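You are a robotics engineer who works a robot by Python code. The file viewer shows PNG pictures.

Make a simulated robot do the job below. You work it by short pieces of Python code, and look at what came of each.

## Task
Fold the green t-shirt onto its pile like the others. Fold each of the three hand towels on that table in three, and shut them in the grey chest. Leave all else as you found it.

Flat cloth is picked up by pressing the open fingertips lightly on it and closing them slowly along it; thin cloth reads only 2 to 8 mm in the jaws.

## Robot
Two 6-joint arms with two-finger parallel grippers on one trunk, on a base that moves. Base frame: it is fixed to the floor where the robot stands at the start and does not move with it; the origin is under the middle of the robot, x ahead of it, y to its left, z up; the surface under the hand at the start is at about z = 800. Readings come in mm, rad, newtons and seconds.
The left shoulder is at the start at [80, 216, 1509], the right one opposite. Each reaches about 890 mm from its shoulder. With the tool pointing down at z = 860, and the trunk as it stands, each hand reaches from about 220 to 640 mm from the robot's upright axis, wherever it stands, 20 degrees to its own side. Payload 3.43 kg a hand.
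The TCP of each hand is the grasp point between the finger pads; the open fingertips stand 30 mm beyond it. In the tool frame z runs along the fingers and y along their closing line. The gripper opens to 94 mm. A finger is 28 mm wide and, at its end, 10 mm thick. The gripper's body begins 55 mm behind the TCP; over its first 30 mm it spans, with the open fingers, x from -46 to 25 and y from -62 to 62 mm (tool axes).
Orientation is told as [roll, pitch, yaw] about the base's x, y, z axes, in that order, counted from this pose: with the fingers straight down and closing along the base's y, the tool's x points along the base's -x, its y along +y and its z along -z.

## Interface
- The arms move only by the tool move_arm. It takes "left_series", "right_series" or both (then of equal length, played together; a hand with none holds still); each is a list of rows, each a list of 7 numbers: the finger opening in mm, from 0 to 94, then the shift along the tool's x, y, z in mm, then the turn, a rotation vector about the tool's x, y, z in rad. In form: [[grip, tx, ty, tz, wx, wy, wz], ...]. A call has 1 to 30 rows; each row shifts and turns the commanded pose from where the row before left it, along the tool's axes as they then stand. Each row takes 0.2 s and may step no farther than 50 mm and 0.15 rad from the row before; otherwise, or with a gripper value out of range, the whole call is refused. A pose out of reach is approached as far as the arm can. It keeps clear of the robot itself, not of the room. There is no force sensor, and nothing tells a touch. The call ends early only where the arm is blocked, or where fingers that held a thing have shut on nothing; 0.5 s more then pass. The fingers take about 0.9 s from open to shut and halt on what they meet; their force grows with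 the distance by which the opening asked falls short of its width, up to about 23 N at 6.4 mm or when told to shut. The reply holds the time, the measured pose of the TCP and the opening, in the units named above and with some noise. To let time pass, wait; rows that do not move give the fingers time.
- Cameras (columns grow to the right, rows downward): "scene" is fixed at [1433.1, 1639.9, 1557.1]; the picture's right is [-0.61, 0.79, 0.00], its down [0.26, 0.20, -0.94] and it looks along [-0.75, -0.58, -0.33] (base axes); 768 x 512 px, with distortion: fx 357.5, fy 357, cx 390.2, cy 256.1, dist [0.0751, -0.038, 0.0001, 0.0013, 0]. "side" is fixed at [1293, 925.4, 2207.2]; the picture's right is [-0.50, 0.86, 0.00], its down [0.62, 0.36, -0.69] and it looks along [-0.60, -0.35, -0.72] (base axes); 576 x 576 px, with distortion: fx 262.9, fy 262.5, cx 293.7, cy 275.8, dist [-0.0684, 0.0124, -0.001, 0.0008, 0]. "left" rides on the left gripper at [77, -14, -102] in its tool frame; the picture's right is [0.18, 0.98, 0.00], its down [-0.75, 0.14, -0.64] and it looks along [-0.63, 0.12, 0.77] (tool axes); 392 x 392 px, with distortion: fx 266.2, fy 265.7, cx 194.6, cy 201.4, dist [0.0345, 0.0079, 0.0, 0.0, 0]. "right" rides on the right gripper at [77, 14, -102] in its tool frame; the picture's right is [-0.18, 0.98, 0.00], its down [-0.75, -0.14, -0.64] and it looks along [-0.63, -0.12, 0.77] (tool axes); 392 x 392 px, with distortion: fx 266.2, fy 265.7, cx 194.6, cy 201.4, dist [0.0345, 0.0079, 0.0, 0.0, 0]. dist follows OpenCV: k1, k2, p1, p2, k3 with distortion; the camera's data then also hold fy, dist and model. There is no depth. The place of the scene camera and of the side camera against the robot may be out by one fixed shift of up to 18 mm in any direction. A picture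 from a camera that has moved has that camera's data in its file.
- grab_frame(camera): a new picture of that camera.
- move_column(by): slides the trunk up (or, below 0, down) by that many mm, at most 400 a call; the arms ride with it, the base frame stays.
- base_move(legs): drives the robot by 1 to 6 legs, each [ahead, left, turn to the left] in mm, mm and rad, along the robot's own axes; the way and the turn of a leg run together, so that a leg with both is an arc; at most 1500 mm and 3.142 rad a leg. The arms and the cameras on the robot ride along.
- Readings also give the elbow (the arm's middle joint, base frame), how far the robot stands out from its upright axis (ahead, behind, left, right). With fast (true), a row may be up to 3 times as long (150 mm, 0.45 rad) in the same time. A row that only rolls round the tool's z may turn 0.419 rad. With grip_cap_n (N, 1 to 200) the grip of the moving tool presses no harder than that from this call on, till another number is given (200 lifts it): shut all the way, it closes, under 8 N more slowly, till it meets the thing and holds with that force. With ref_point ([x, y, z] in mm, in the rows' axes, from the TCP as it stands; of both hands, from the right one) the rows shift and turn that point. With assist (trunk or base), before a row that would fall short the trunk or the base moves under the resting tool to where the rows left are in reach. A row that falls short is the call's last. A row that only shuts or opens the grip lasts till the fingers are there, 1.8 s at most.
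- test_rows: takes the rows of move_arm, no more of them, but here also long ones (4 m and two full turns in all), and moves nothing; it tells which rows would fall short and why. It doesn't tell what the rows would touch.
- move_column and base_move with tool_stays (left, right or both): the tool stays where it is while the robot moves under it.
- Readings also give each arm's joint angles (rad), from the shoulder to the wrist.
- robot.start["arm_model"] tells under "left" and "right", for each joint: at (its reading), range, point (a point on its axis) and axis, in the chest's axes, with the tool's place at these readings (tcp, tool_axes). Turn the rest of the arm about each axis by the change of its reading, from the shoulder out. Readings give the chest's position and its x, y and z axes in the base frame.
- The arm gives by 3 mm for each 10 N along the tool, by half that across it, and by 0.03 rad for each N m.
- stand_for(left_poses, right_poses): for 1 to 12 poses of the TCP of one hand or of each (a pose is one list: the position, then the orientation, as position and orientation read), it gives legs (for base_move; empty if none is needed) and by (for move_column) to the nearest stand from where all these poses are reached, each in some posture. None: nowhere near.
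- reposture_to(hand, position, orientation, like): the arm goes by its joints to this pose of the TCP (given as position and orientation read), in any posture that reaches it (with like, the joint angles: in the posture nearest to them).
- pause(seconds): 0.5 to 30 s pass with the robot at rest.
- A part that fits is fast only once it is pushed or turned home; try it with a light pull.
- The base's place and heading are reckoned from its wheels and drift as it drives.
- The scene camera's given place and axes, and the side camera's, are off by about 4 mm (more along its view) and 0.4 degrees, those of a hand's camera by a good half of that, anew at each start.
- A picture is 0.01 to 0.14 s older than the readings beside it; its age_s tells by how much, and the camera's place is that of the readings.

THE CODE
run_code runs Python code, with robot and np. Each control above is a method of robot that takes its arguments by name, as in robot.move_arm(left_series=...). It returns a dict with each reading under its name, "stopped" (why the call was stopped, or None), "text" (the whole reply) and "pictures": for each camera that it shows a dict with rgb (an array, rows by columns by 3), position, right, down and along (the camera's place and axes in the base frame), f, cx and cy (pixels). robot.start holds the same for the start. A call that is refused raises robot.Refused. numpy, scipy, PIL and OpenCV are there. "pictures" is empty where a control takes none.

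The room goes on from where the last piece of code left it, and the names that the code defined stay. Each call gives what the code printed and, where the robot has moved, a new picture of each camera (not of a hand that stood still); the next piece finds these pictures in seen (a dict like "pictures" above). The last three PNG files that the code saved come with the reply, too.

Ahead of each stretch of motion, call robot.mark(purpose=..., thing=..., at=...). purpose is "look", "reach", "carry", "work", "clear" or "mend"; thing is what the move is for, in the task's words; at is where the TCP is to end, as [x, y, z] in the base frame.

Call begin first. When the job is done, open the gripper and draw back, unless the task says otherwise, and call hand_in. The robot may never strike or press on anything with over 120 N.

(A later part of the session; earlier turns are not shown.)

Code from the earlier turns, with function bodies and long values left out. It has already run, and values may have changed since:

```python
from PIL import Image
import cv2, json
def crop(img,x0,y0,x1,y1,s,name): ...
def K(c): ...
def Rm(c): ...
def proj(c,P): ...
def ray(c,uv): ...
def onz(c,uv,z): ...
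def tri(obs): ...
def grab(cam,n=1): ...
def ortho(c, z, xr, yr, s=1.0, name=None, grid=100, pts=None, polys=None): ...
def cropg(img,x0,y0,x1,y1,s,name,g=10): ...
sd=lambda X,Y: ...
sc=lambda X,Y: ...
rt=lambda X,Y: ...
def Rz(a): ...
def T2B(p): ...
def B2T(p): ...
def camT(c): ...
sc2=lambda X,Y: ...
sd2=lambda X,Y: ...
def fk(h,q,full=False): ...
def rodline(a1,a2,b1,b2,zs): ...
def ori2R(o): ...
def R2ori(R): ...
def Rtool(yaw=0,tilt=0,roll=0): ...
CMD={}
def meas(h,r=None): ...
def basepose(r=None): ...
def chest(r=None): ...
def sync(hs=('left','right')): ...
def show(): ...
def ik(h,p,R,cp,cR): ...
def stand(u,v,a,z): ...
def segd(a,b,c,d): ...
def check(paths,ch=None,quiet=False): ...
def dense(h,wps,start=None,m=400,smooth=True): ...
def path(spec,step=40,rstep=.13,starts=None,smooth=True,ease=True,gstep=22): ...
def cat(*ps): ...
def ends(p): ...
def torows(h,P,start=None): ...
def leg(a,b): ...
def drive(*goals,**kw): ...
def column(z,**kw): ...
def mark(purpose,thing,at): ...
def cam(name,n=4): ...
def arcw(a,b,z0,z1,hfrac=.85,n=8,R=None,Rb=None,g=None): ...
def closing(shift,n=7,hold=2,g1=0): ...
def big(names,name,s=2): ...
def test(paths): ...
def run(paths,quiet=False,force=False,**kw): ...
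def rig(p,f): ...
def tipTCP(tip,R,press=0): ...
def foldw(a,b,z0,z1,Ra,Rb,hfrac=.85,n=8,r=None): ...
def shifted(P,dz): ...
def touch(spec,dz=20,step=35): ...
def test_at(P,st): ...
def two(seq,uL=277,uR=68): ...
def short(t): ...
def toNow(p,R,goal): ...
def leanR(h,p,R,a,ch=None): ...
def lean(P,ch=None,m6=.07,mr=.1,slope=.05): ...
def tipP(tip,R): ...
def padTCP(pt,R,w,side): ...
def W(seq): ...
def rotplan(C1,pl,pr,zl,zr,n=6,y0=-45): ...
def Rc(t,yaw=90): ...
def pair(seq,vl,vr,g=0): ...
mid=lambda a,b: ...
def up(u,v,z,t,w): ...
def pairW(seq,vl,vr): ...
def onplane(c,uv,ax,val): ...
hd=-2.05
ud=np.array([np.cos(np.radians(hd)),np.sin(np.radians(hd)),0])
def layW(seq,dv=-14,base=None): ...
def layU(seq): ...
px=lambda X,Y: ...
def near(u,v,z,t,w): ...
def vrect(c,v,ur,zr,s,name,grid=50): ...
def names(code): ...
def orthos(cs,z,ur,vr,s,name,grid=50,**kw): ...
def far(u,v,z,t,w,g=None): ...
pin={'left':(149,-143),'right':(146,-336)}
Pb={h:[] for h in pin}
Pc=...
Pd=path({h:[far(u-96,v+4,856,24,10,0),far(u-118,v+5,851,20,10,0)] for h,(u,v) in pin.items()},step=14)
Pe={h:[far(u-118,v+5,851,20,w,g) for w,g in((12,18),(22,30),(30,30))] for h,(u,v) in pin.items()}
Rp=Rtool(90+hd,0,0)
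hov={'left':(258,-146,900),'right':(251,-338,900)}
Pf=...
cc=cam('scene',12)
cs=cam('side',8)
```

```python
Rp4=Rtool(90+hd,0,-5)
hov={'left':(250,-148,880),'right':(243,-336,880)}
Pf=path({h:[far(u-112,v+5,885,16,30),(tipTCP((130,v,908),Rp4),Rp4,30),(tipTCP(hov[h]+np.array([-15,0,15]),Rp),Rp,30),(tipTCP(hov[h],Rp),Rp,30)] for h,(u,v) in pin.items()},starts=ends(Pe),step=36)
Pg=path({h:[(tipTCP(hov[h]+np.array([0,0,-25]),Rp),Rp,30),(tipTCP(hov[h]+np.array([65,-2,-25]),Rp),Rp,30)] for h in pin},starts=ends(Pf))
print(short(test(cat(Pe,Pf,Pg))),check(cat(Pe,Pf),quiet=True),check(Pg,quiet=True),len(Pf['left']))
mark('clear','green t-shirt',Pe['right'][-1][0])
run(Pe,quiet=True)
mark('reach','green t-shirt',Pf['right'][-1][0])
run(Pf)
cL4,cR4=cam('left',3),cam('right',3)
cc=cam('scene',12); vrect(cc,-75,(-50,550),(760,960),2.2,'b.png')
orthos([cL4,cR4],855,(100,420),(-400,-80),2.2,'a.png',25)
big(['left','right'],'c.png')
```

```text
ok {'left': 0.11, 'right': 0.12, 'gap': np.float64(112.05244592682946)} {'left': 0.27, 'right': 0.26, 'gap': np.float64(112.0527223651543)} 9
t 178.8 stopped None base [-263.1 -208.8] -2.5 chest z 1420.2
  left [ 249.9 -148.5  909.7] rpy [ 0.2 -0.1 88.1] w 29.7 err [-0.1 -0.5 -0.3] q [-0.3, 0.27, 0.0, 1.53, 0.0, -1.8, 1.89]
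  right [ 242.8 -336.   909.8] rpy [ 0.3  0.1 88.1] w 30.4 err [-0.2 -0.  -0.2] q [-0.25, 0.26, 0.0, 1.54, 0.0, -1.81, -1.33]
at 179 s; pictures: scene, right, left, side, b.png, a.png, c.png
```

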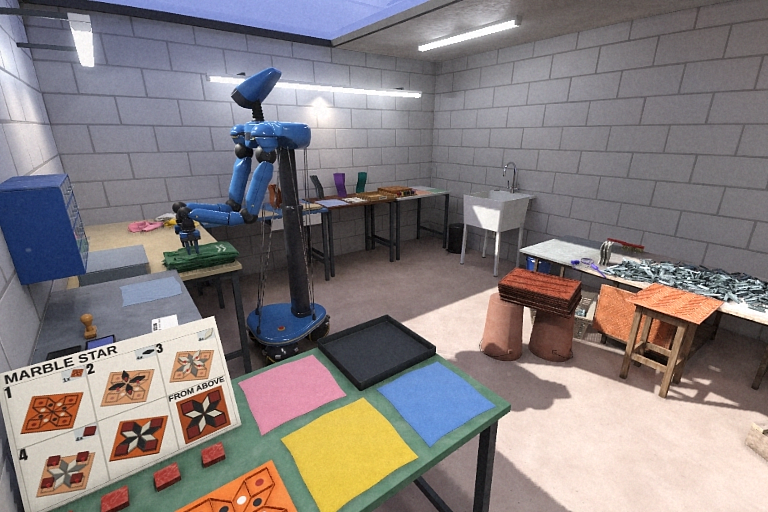

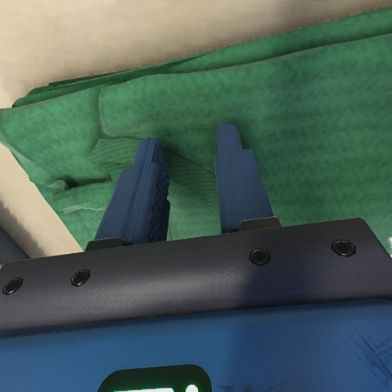

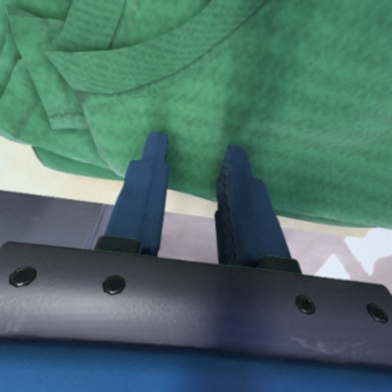

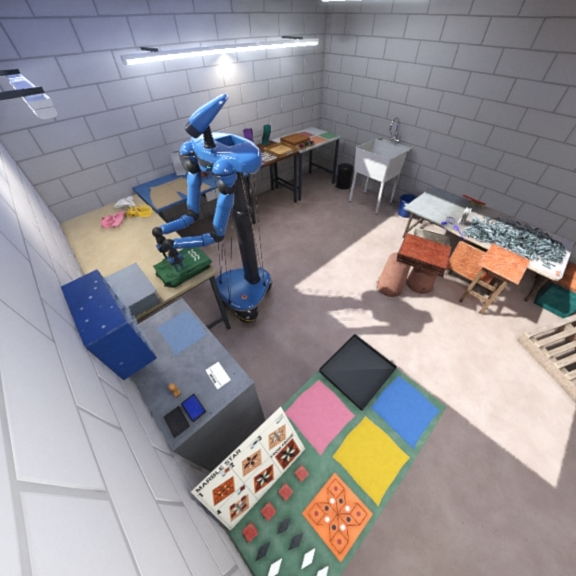

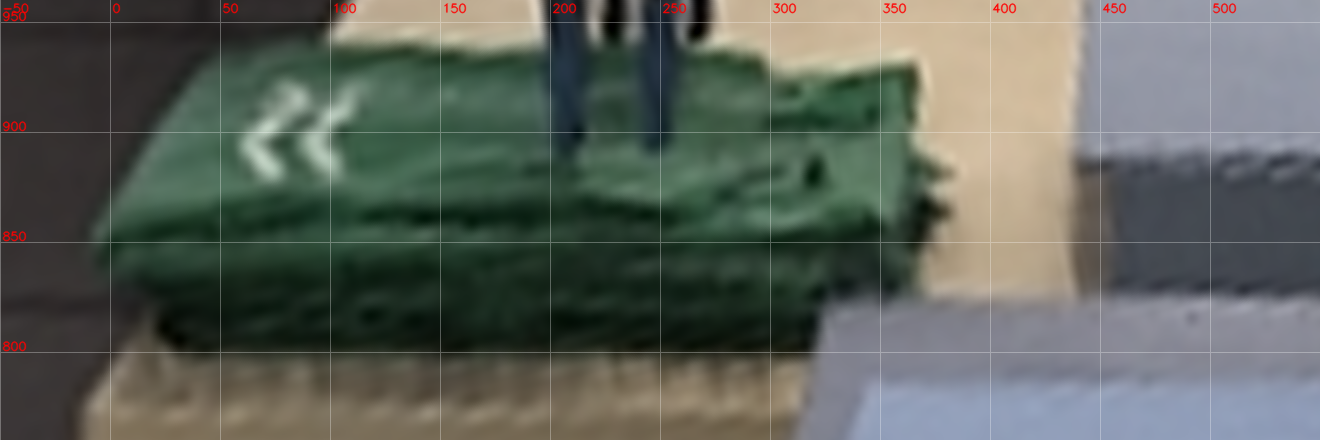

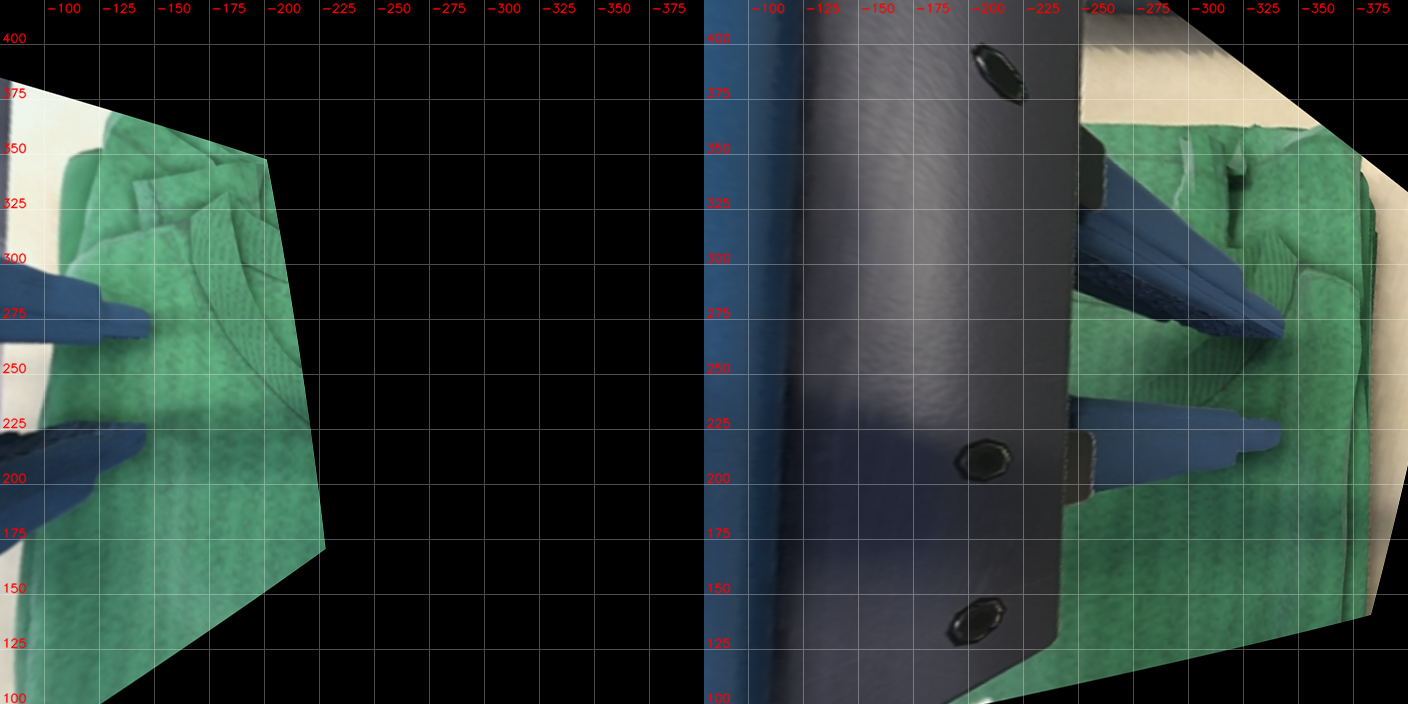

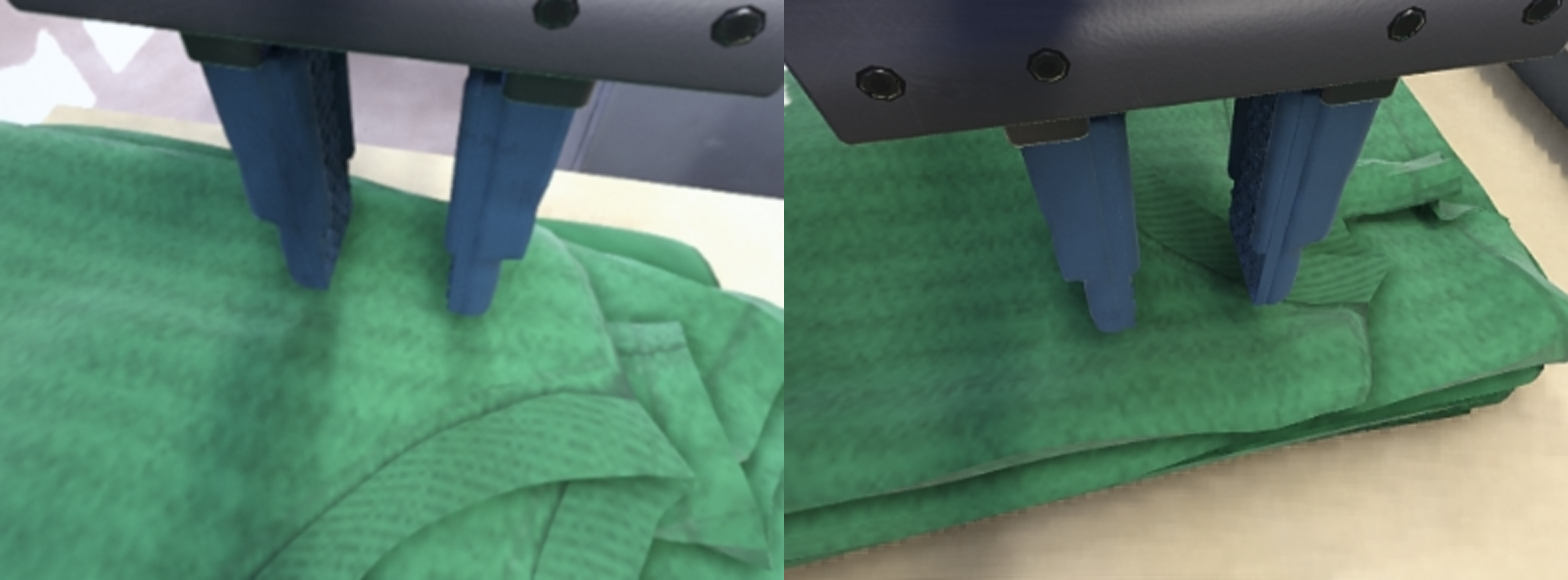

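```python
Pg=path({h:[(tipTCP(hov[h]+np.array([0,0,-23]),Rp),Rp,30)] for h in pin},step=9)
run(Pg)
big(['left','right'],'c.png')
```

```text
t 180.1 stopped None base [-263.1 -208.8] -2.5 chest z 1420.2
  left [ 250.3 -148.1  887. ] rpy [ 0.1 -0.1 88.1] w 29.7 err [ 0.3 -0.1  0. ] q [-0.3, 0.26, 0.0, 1.46, -0.0, -1.73, 1.88]
  right [ 242.5 -336.   886.6] rpy [ 0.2  0.1 88.1] w 30.4 err [-0.5 -0.  -0.4] q [-0.25, 0.25, 0.0, 1.48, 0.0, -1.74, -1.33]
at 180 s; pictures: scene, right, left, side, c.png
```

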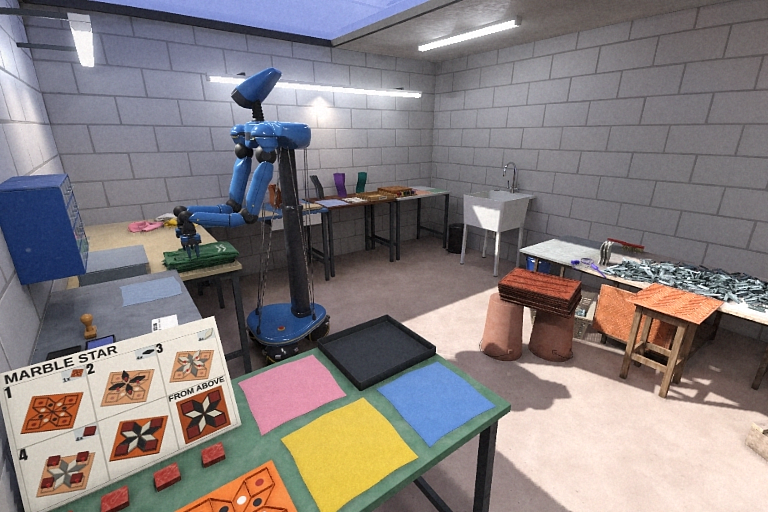

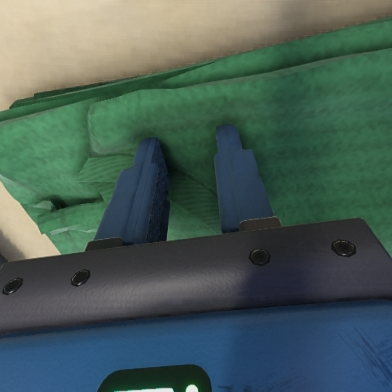

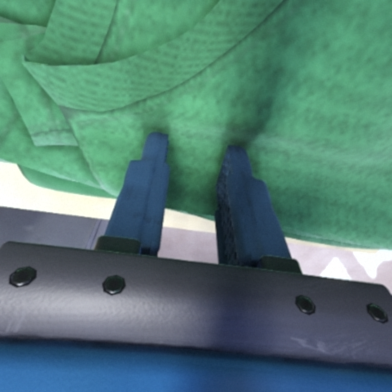

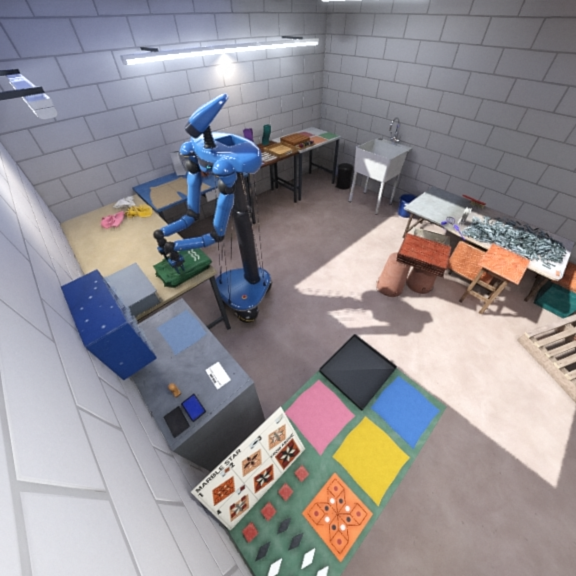

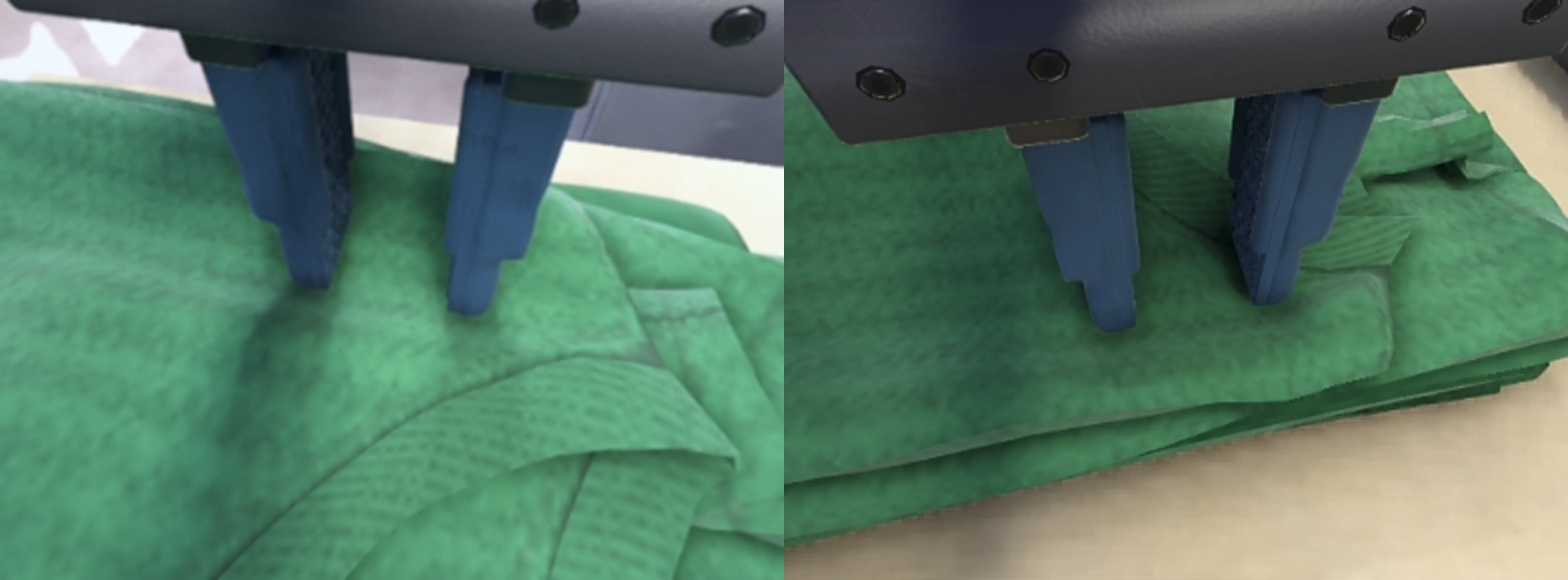

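```python
Pg=path({h:[(CMD[h][0]+[0,0,-7.5],Rp,30)] for h in pin},step=9)
run(Pg)
dz={h:meas(h)[0][2]-CMD[h][0][2] for h in pin}; print(dz)
if min(dz.values())>0.4 and max(dz.values())<6:
    P=path({h:[(CMD[h][0]+np.array(ud)*{'left':52,'right':58}[h]+[0,0,max(0,dz[h]-1.5)],Rp,30)] for h in pin},step=14)
    mark('work','green t-shirt',P['right'][-1][0]); run(P)
cL5,cR5=cam('left',3),cam('right',3)
cc=cam('scene',12); vrect(cc,-75,(-50,550),(760,960),2.2,'b.png')
cs=cam('side',8); ortho(cs,845,(-100,600),(-600,100),1.2,'a.png',50)
big(['left','right'],'c.png')
```

```text
t 180.7 stopped None base [-263.1 -208.8] -2.5 chest z 1420.3
  left [ 250.3 -148.8  880.3] rpy [-0.  -0.1 88.1] w 29.7 err [ 0.3 -0.8  0.8] q [-0.3, 0.26, 0.0, 1.44, -0.0, -1.7, 1.89]
  right [ 243.  -336.1  880. ] rpy [ 0.2  0.1 88.1] w 30.4 err [ 0.  -0.1  0.5] q [-0.25, 0.25, 0.0, 1.46, 0.0, -1.71, -1.33]
{'left': np.float64(0.7999999999999545), 'right': np.float64(0.5)}
t 182.1 stopped None base [-263.1 -208.8] -2.5 chest z 1420.2
  left [ 302.3 -150.5  880.3] rpy [ 0.2 -0.1 88.1] w 29.7 err [ 0.3 -0.7  0.8] q [-0.27, 0.42, 0.0, 1.22, 0.0, -1.63, 1.85]
  right [ 300.3 -338.4  880. ] rpy [ 0.4  0.1 88.1] w 30.4 err [-0.7 -0.3  0.5] q [-0.22, 0.42, 0.0, 1.2, 0.0, -1.63, -1.36]
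at 182 s; pictures: scene, right, left, side, b.png, a.png, c.png
```

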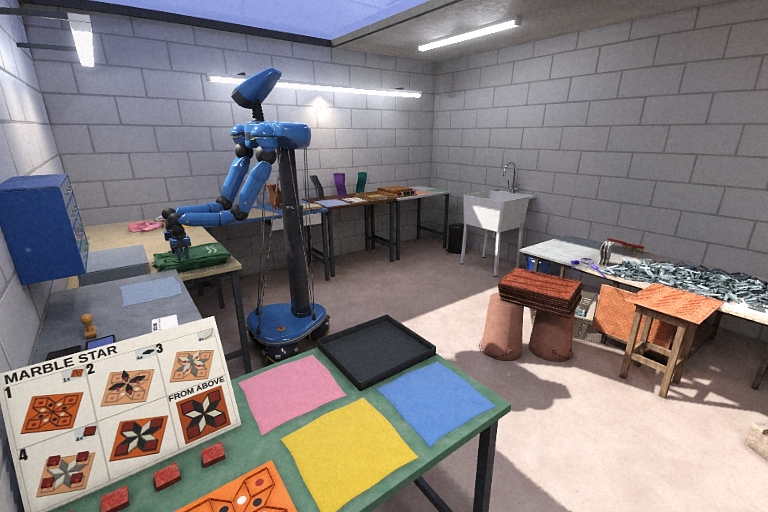

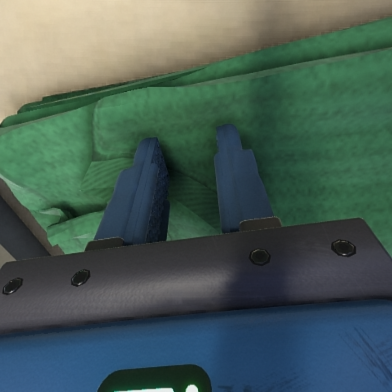

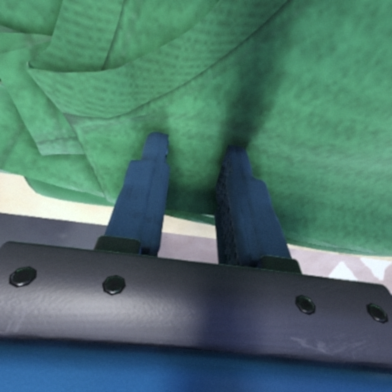

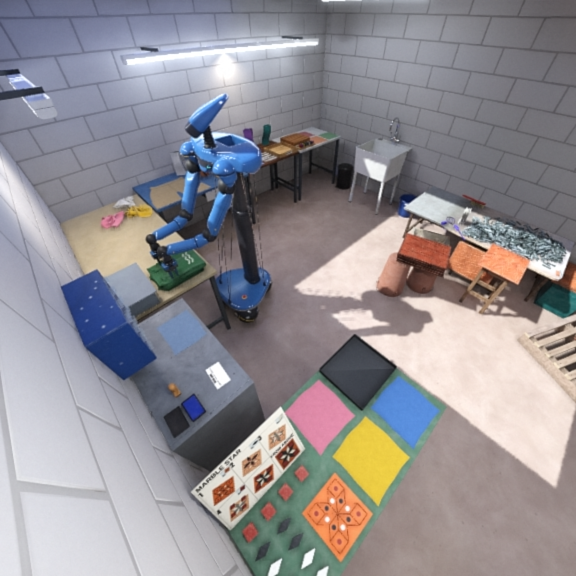

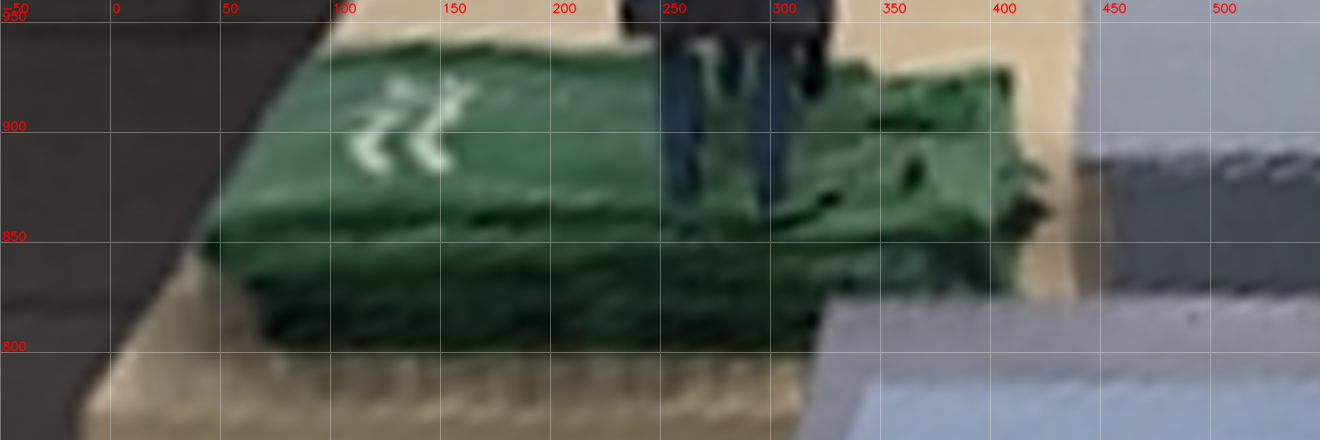

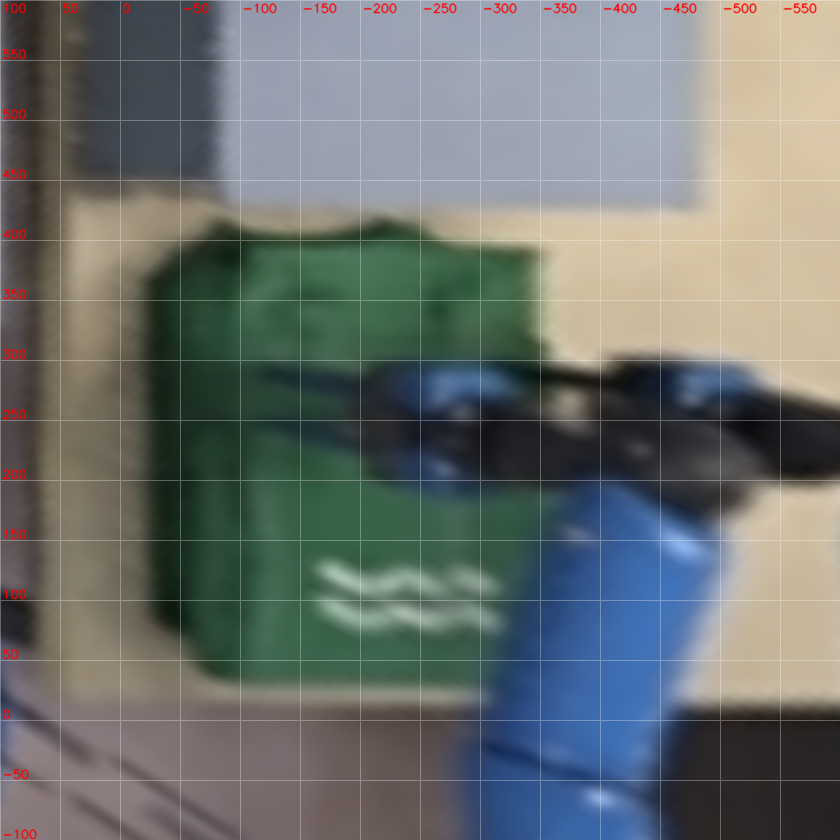

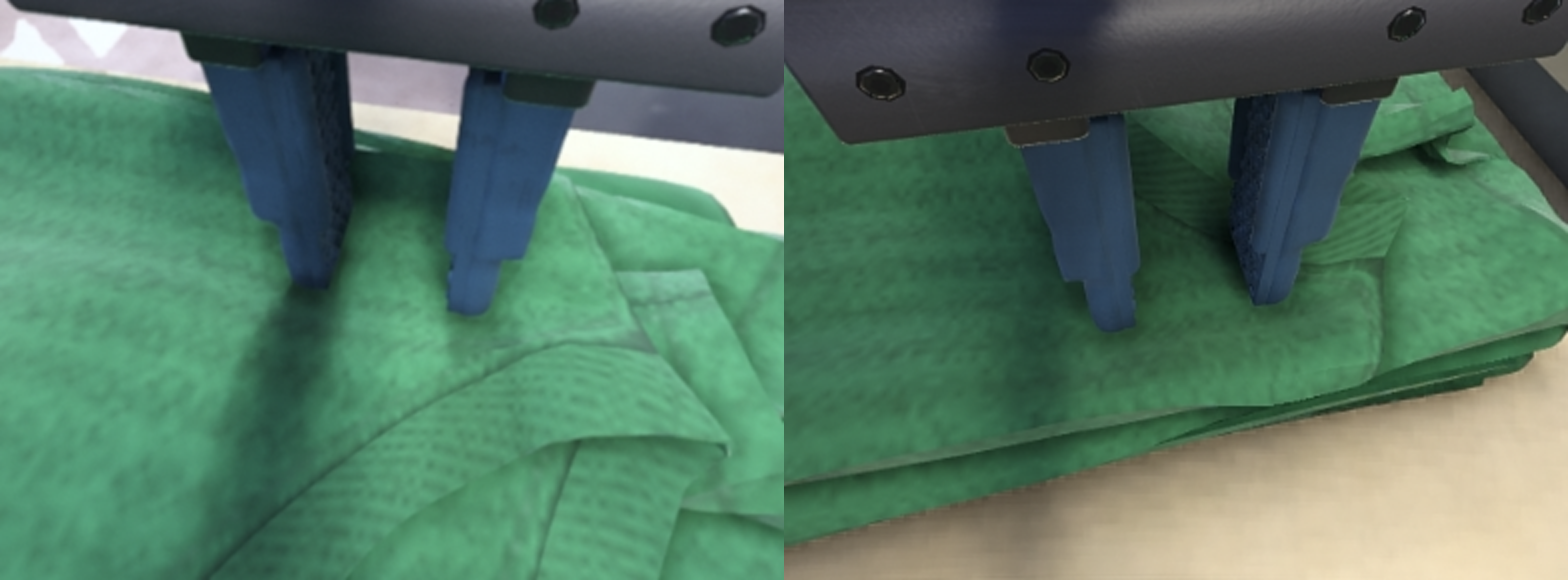

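```python
cc_a=cc
P=path({h:[(CMD[h][0]-np.array(ud)*{'left':20,'right':22}[h]+[0,0,-.5],Rp,30)] for h in pin},step=12)
mark('mend','pile of t-shirts',P['right'][-1][0]-np.array(ud)*35); run(P)
cL6,cR6=cam('left',3),cam('right',3)
cc=cam('scene',12); vrect(cc,-75,(-50,550),(760,960),2.2,'b.png')
orthos([cR4,cR5,cR6],825,(130,470),(-430,-260),2.4,'a.png',25)
big(['left','right'],'c.png')
```

```text
t 183.0 stopped None base [-263.1 -208.8] -2.5 chest z 1420.2
  left [ 282.3 -149.7  880.4] rpy [-0.2 -0.1 88.1] w 29.7 err [ 0.4 -0.5  1.4] q [-0.28, 0.35, 0.0, 1.31, -0.0, -1.66, 1.87]
  right [ 279.  -337.2  879.7] rpy [ 0.   0.1 88.1] w 30.4 err [0.1 0.1 0.7] q [-0.23, 0.35, 0.0, 1.31, -0.0, -1.66, -1.35]
at 183 s; pictures: scene, right, left, side, b.png, a.png, c.png
```

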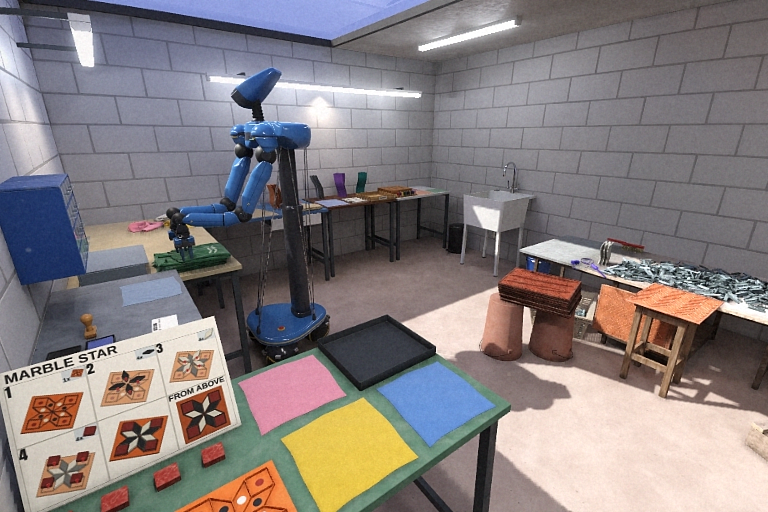

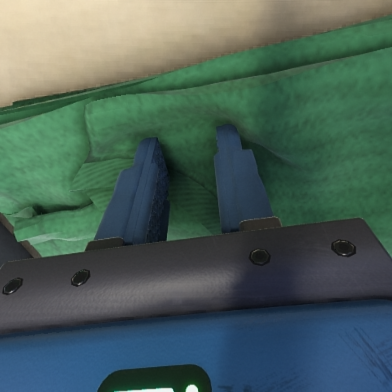

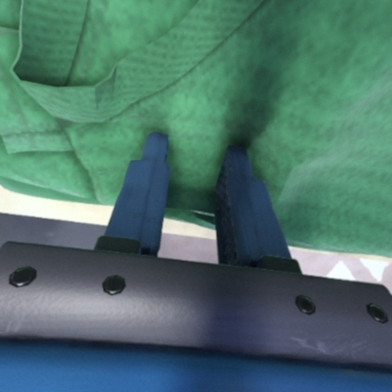

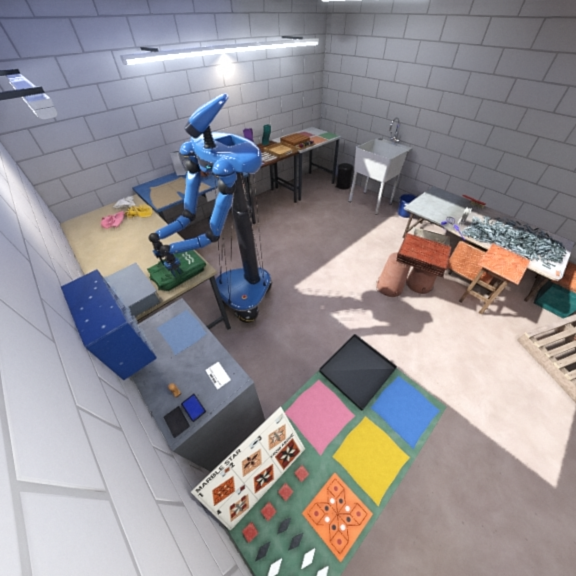

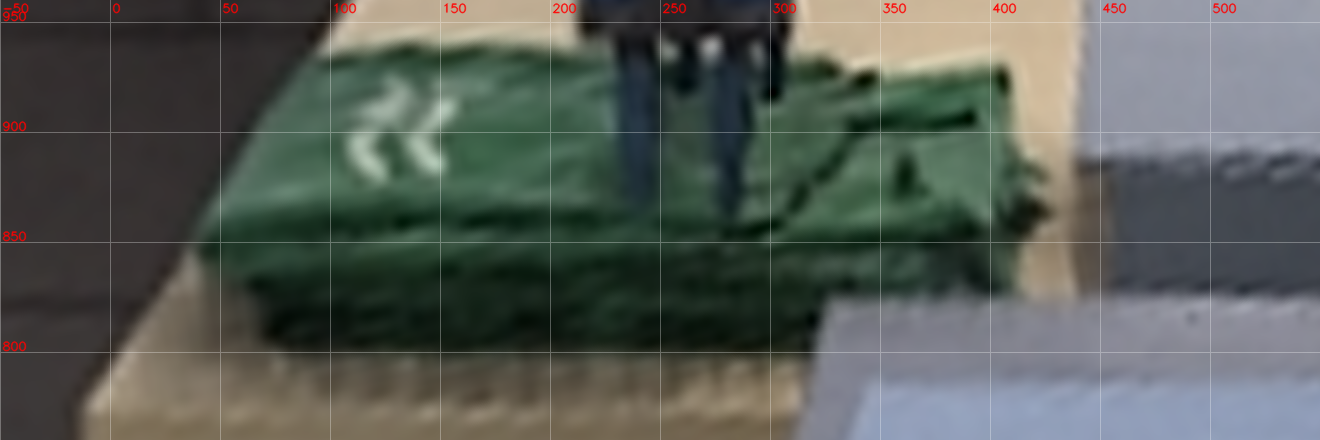

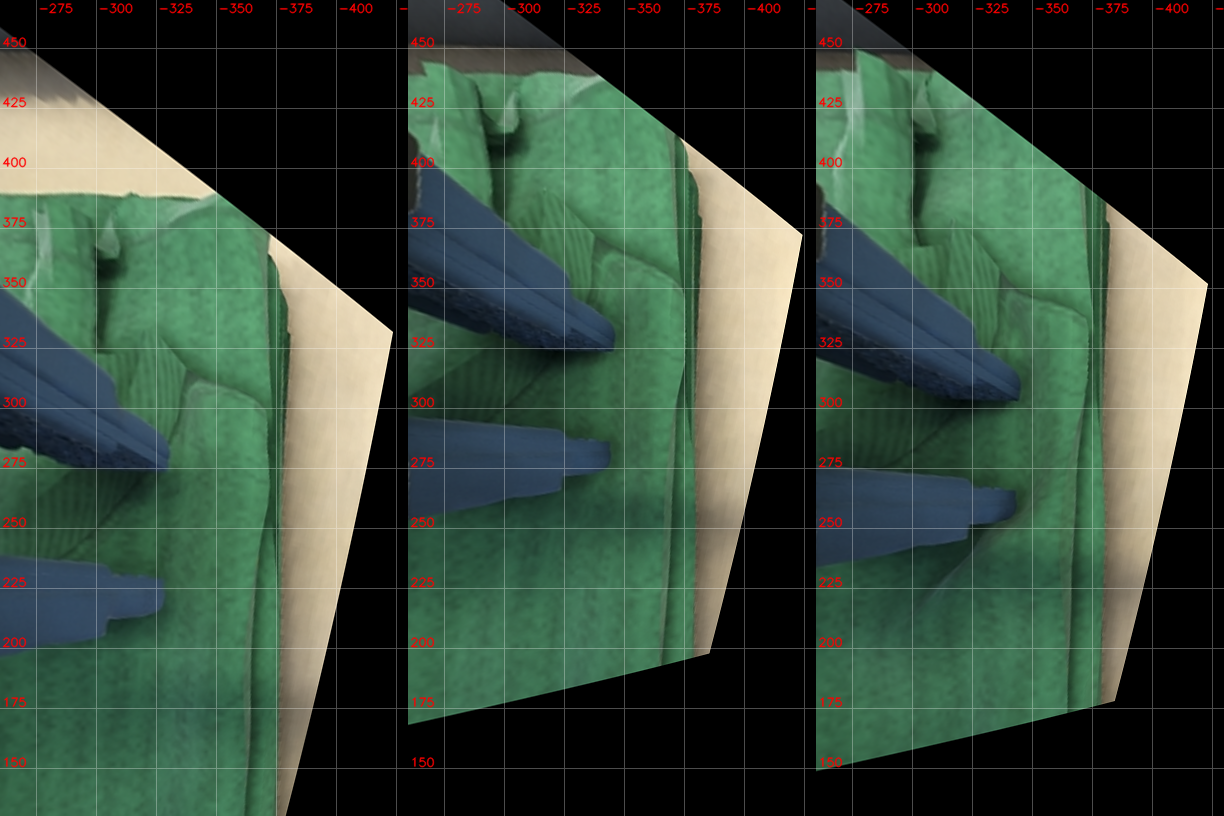

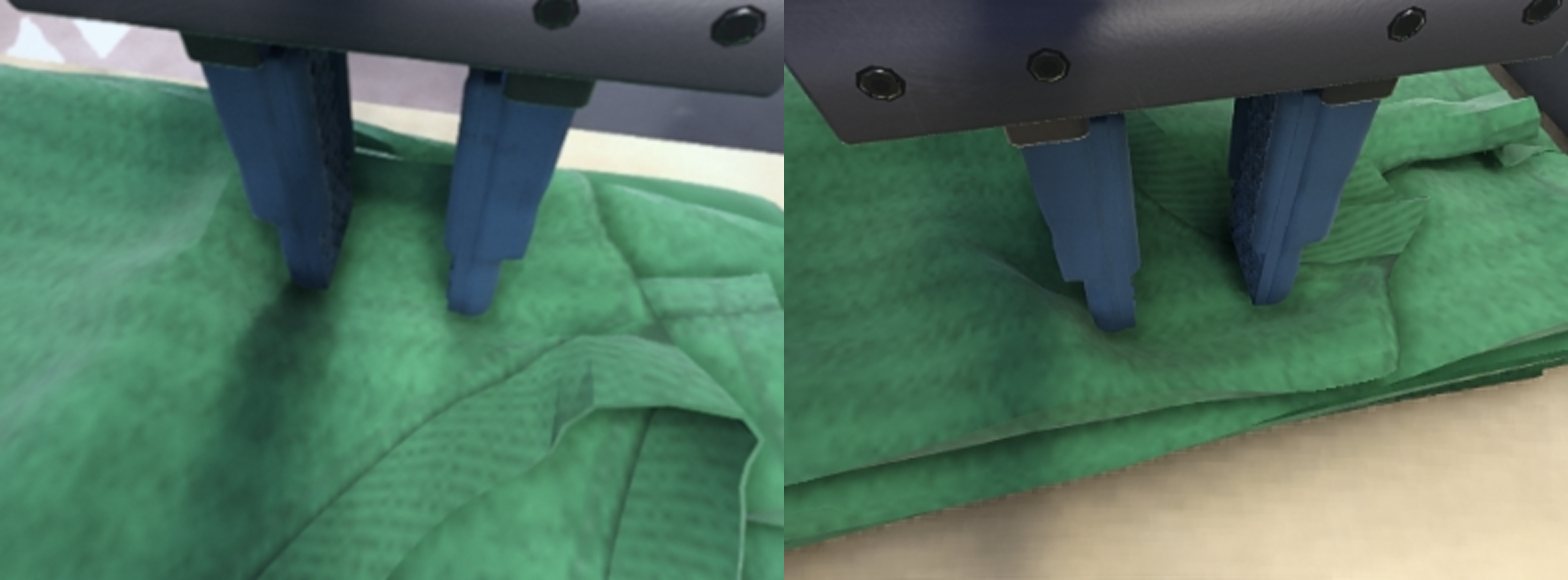

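```python
Rq=Rtool(hd,20,0)
cor={'left':(452,-128,816),'right':(444,-356,816)}
P1=path({h:[(CMD[h][0]+np.array(ud)*{'left':19,'right':21}[h]+[0,0,.5],Rp,30)] for h in pin},step=12)
P2=path({h:[(P1[h][-1][0]+[0,0,30],Rp,30),(tipTCP((cor[h][0]-45,cor[h][1],935),Rq),Rq,0)] for h in pin},starts=ends(P1),step=30)
P3=path({h:[(tipTCP(np.array(cor[h])+[-8,0,50],Rq),Rq,0),(tipTCP(cor[h],Rq),Rq,0),(tipTCP(np.array(cor[h])+[-70,0,0],Rq),Rq,0)] for h in pin},starts=ends(P2))
for Hs in (1420,1380,1350):
    st=stand(-263,-209,-2.5,Hs)
    print(Hs,check(P2,st,quiet=True),check(P3,st,quiet=True),short(test_at(cat(P1,P2,P3),st)))
print(len(P2['left']))
```

```text
1420 {'left': 0.26, 'right': 0.27, 'gap': np.float64(110.63470742432797)} {'left': 0.09, 'right': 0.08, 'gap': np.float64(200.14031565811828)} ok
1380 {'left': 0.14, 'right': 0.16, 'gap': np.float64(110.63470742432797)} {'left': 0.31, 'right': 0.3, 'gap': np.float64(200.14031565811828)} ok
1350 {'left': 0.06, 'right': 0.07, 'gap': np.float64(110.63470742432797)} {'left': 0.4, 'right': 0.4, 'gap': np.float64(200.14031565811828)} ok
15
at 183 s; pictures: scene, side
```

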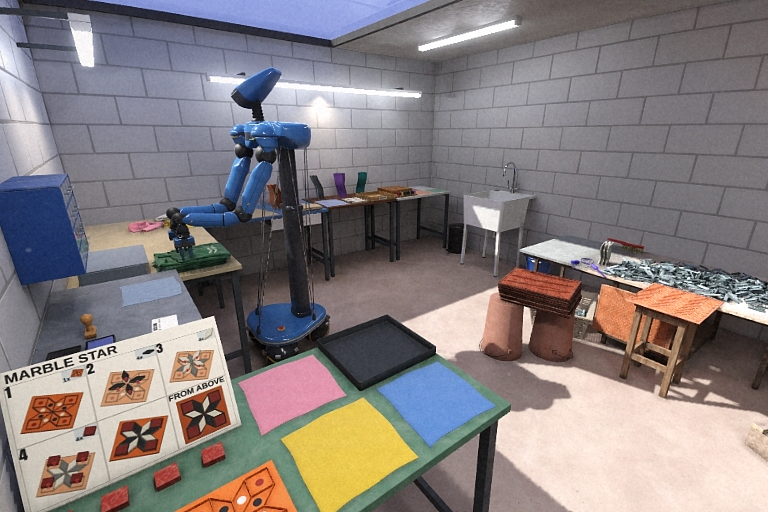

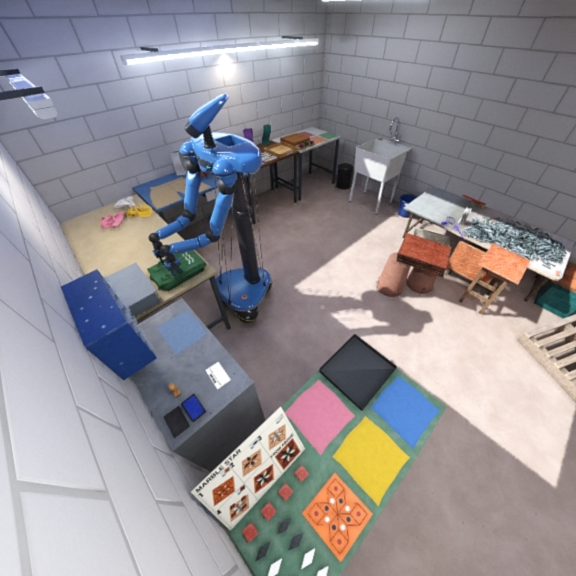

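```python
mark('mend','pile of t-shirts',P2['right'][-1][0])
run(cat(P1,P2))
cL7,cR7=cam('left',4),cam('right',4)
cc=cam('scene',12); vrect(cc,-75,(-50,550),(760,960),2.2,'b.png')
orthos([cL7,cR7],845,(280,560),(-460,-20),1.7,'a.png',25)
Image.fromarray(np.hstack([cv2.resize(c['rgb'][:300],None,fx=2,fy=2,interpolation=cv2.INTER_CUBIC) for c in (cL7,cR7)])).save('c.png')
```

```text
t 187.2 stopped None base [-263.1 -208.7] -2.5 chest z 1420.2
  left [ 397.1 -127.8  967.7] rpy [ -0.1 -19.9  -2.2] w 0.0 err [ 0.4 -0.2 -0.3] q [-0.21, 0.48, 0.0, 1.35, -0.07, -1.49, 0.21]
  right [ 388.4 -355.5  967.5] rpy [  0.2 -20.   -2. ] w 0.0 err [-0.4  0.2 -0.5] q [-0.19, 0.48, 0.0, 1.36, -0.06, -1.48, 0.17]
at 187 s; pictures: scene, right, left, side, b.png, a.png, c.png
```

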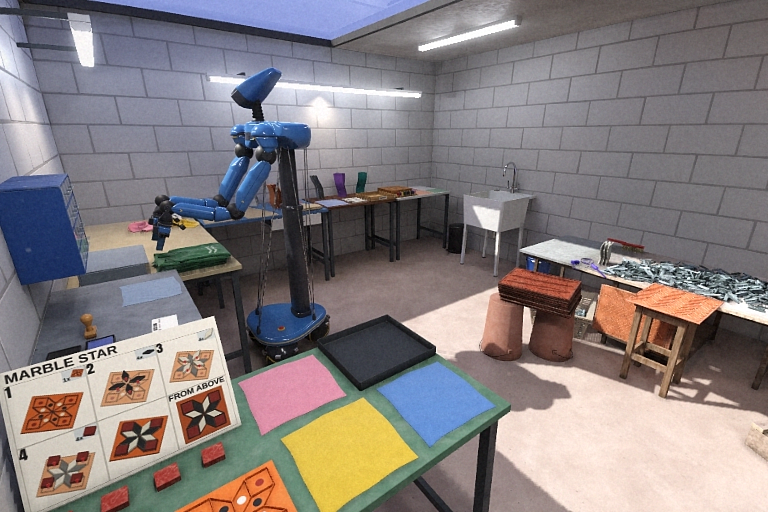

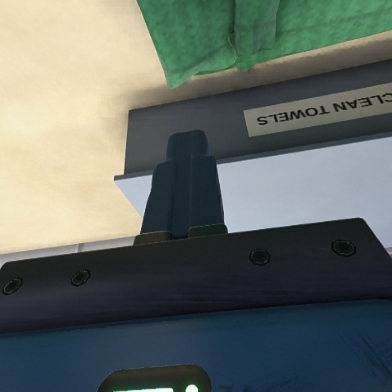

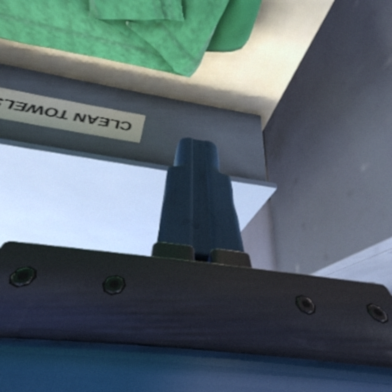

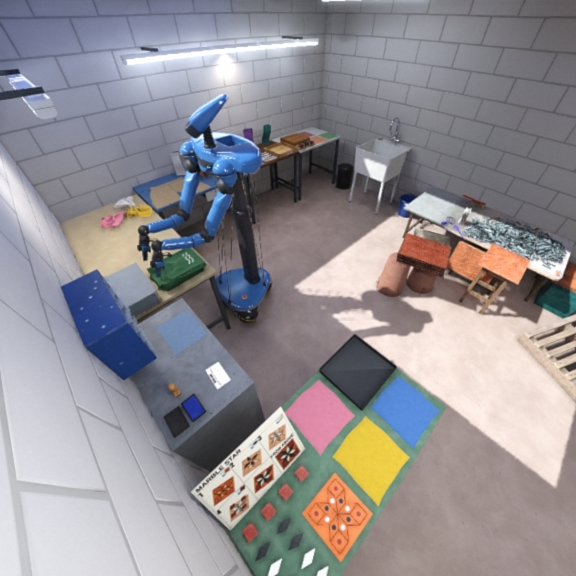

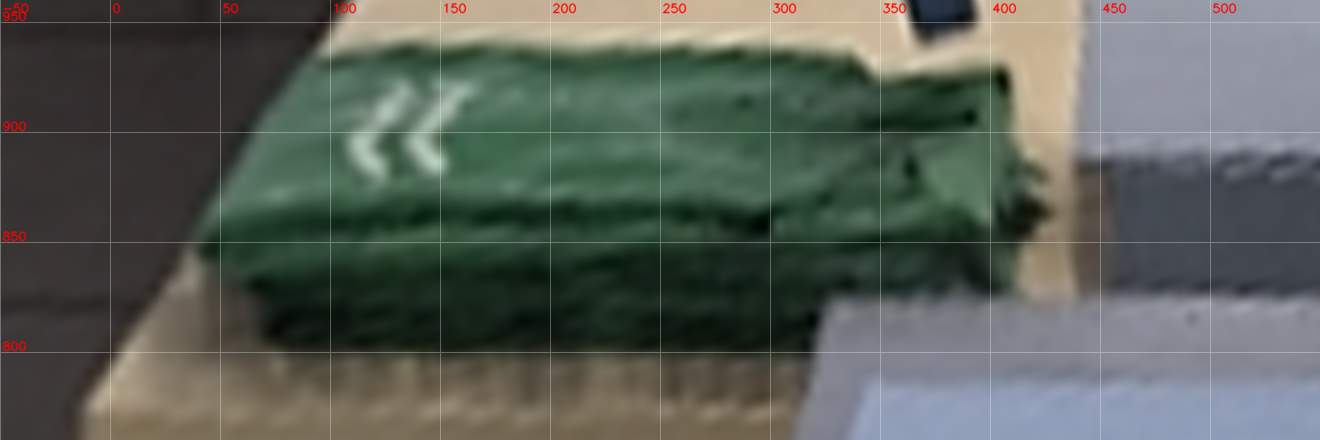

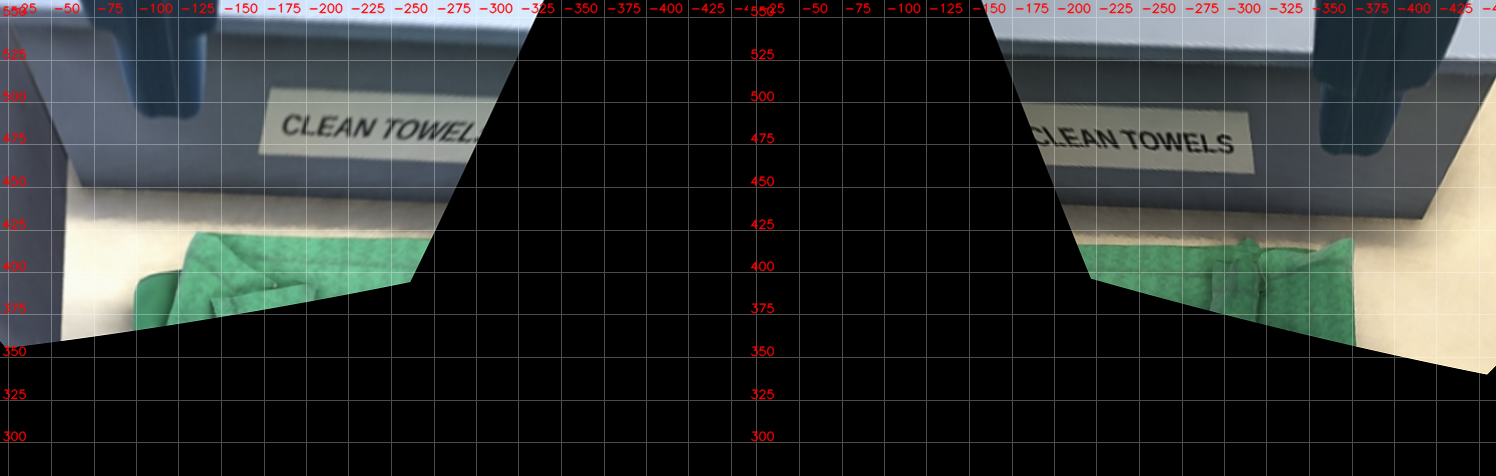

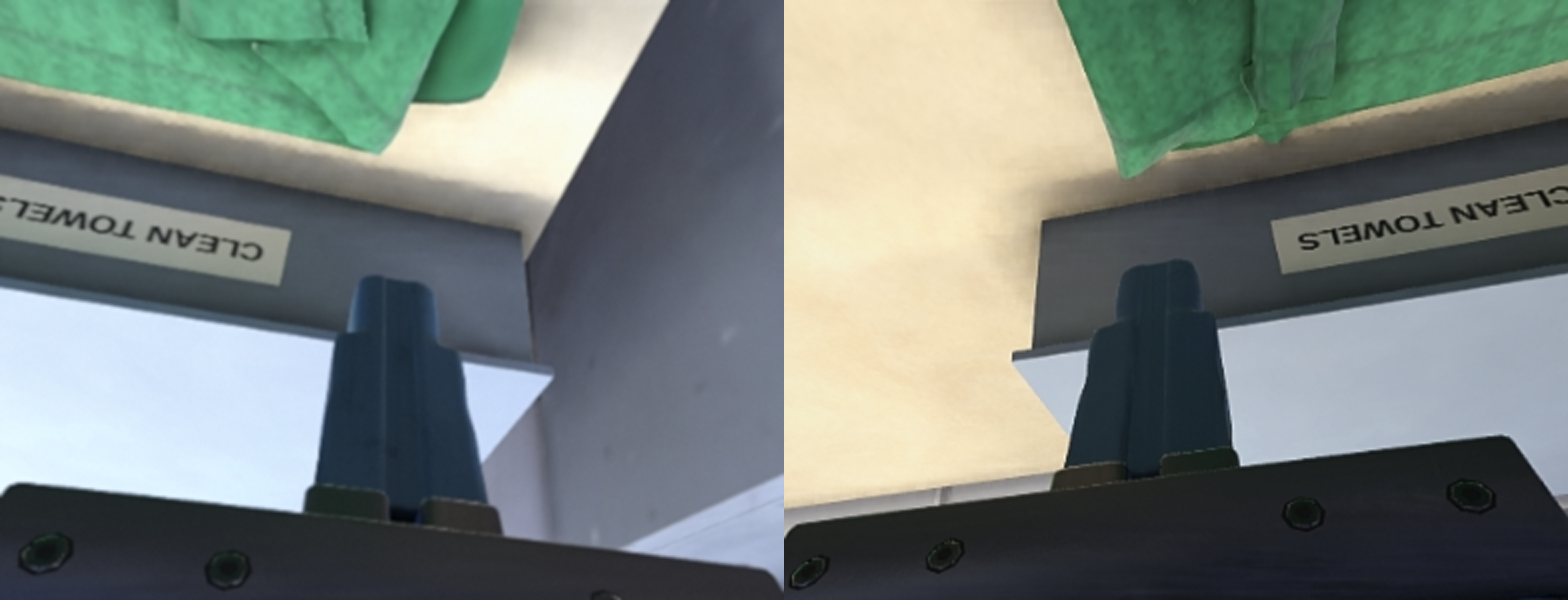

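```python
h2=lambda x,y:((x+.5)/2-.5,(y+.5)/2-.5)
print('body bottom L',onz(cL7,[h2(521,231),h2(5,130)],800).round(1))
print('body bottom R',onz(cR7,[h2(1043-784,220),h2(1560-784,124)],800).round(1))
for z in (895,900,904,910):
    print(z,'lid top L',onz(cL7,[h2(553,376),h2(5,290)],z).round(1).tolist(),' R',onz(cR7,[h2(1013-784,361),h2(1560-784,277)],z).round(1).tolist())
print('label tri',tri([(cL7,h2(263,245)),(cR7,h2(1560-784,175))]))
print('pile corner',onz(cL7,[h2(478,99),h2(412,103)],838).round(1))
print(cL7['position'],cR7['position'])
cs=cam('side',12); cc=cam('scene',12)
cropg(cs['rgb'],50,250,190,390,8,'a.png')
cropg(cc['rgb'],0,165,170,295,8,'b.png')
```

```text
body bottom L [[ 487.2  -52.1  800. ]
 [ 477.2 -316.2  800. ]]
body bottom R [[ 466.  -433.9  800. ]
 [ 479.7 -174.4  800. ]]
895 lid top L [[487.6, -42.3, 895.0], [478.3, -280.1, 895.0]]  R [[461.0, -440.4, 895.0], [472.3, -213.1, 895.0]]
900 lid top L [[480.6, -45.7, 900.0], [471.7, -275.1, 900.0]]  R [[454.6, -436.8, 900.0], [465.6, -217.5, 900.0]]
904 lid top L [[475.1, -48.3, 904.0], [466.4, -271.1, 904.0]]  R [[449.6, -433.9, 904.0], [460.2, -221.1, 904.0]]
910 lid top L [[466.7, -52.3, 910.0], [458.5, -265.1, 910.0]]  R [[442.0, -429.6, 910.0], [452.2, -226.4, 910.0]]
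label tri (array([ 482.8, -186.9,  836.6]), [4.737986325519604, 4.737986325519337])
pile corner [[ 400.  -102.3  838. ]
 [ 405.5 -126.   838. ]]
[ 289.4 -137.5 1037.7] [ 282.2 -338.8 1036.4]
at 187 s; pictures: a.png, b.png
```

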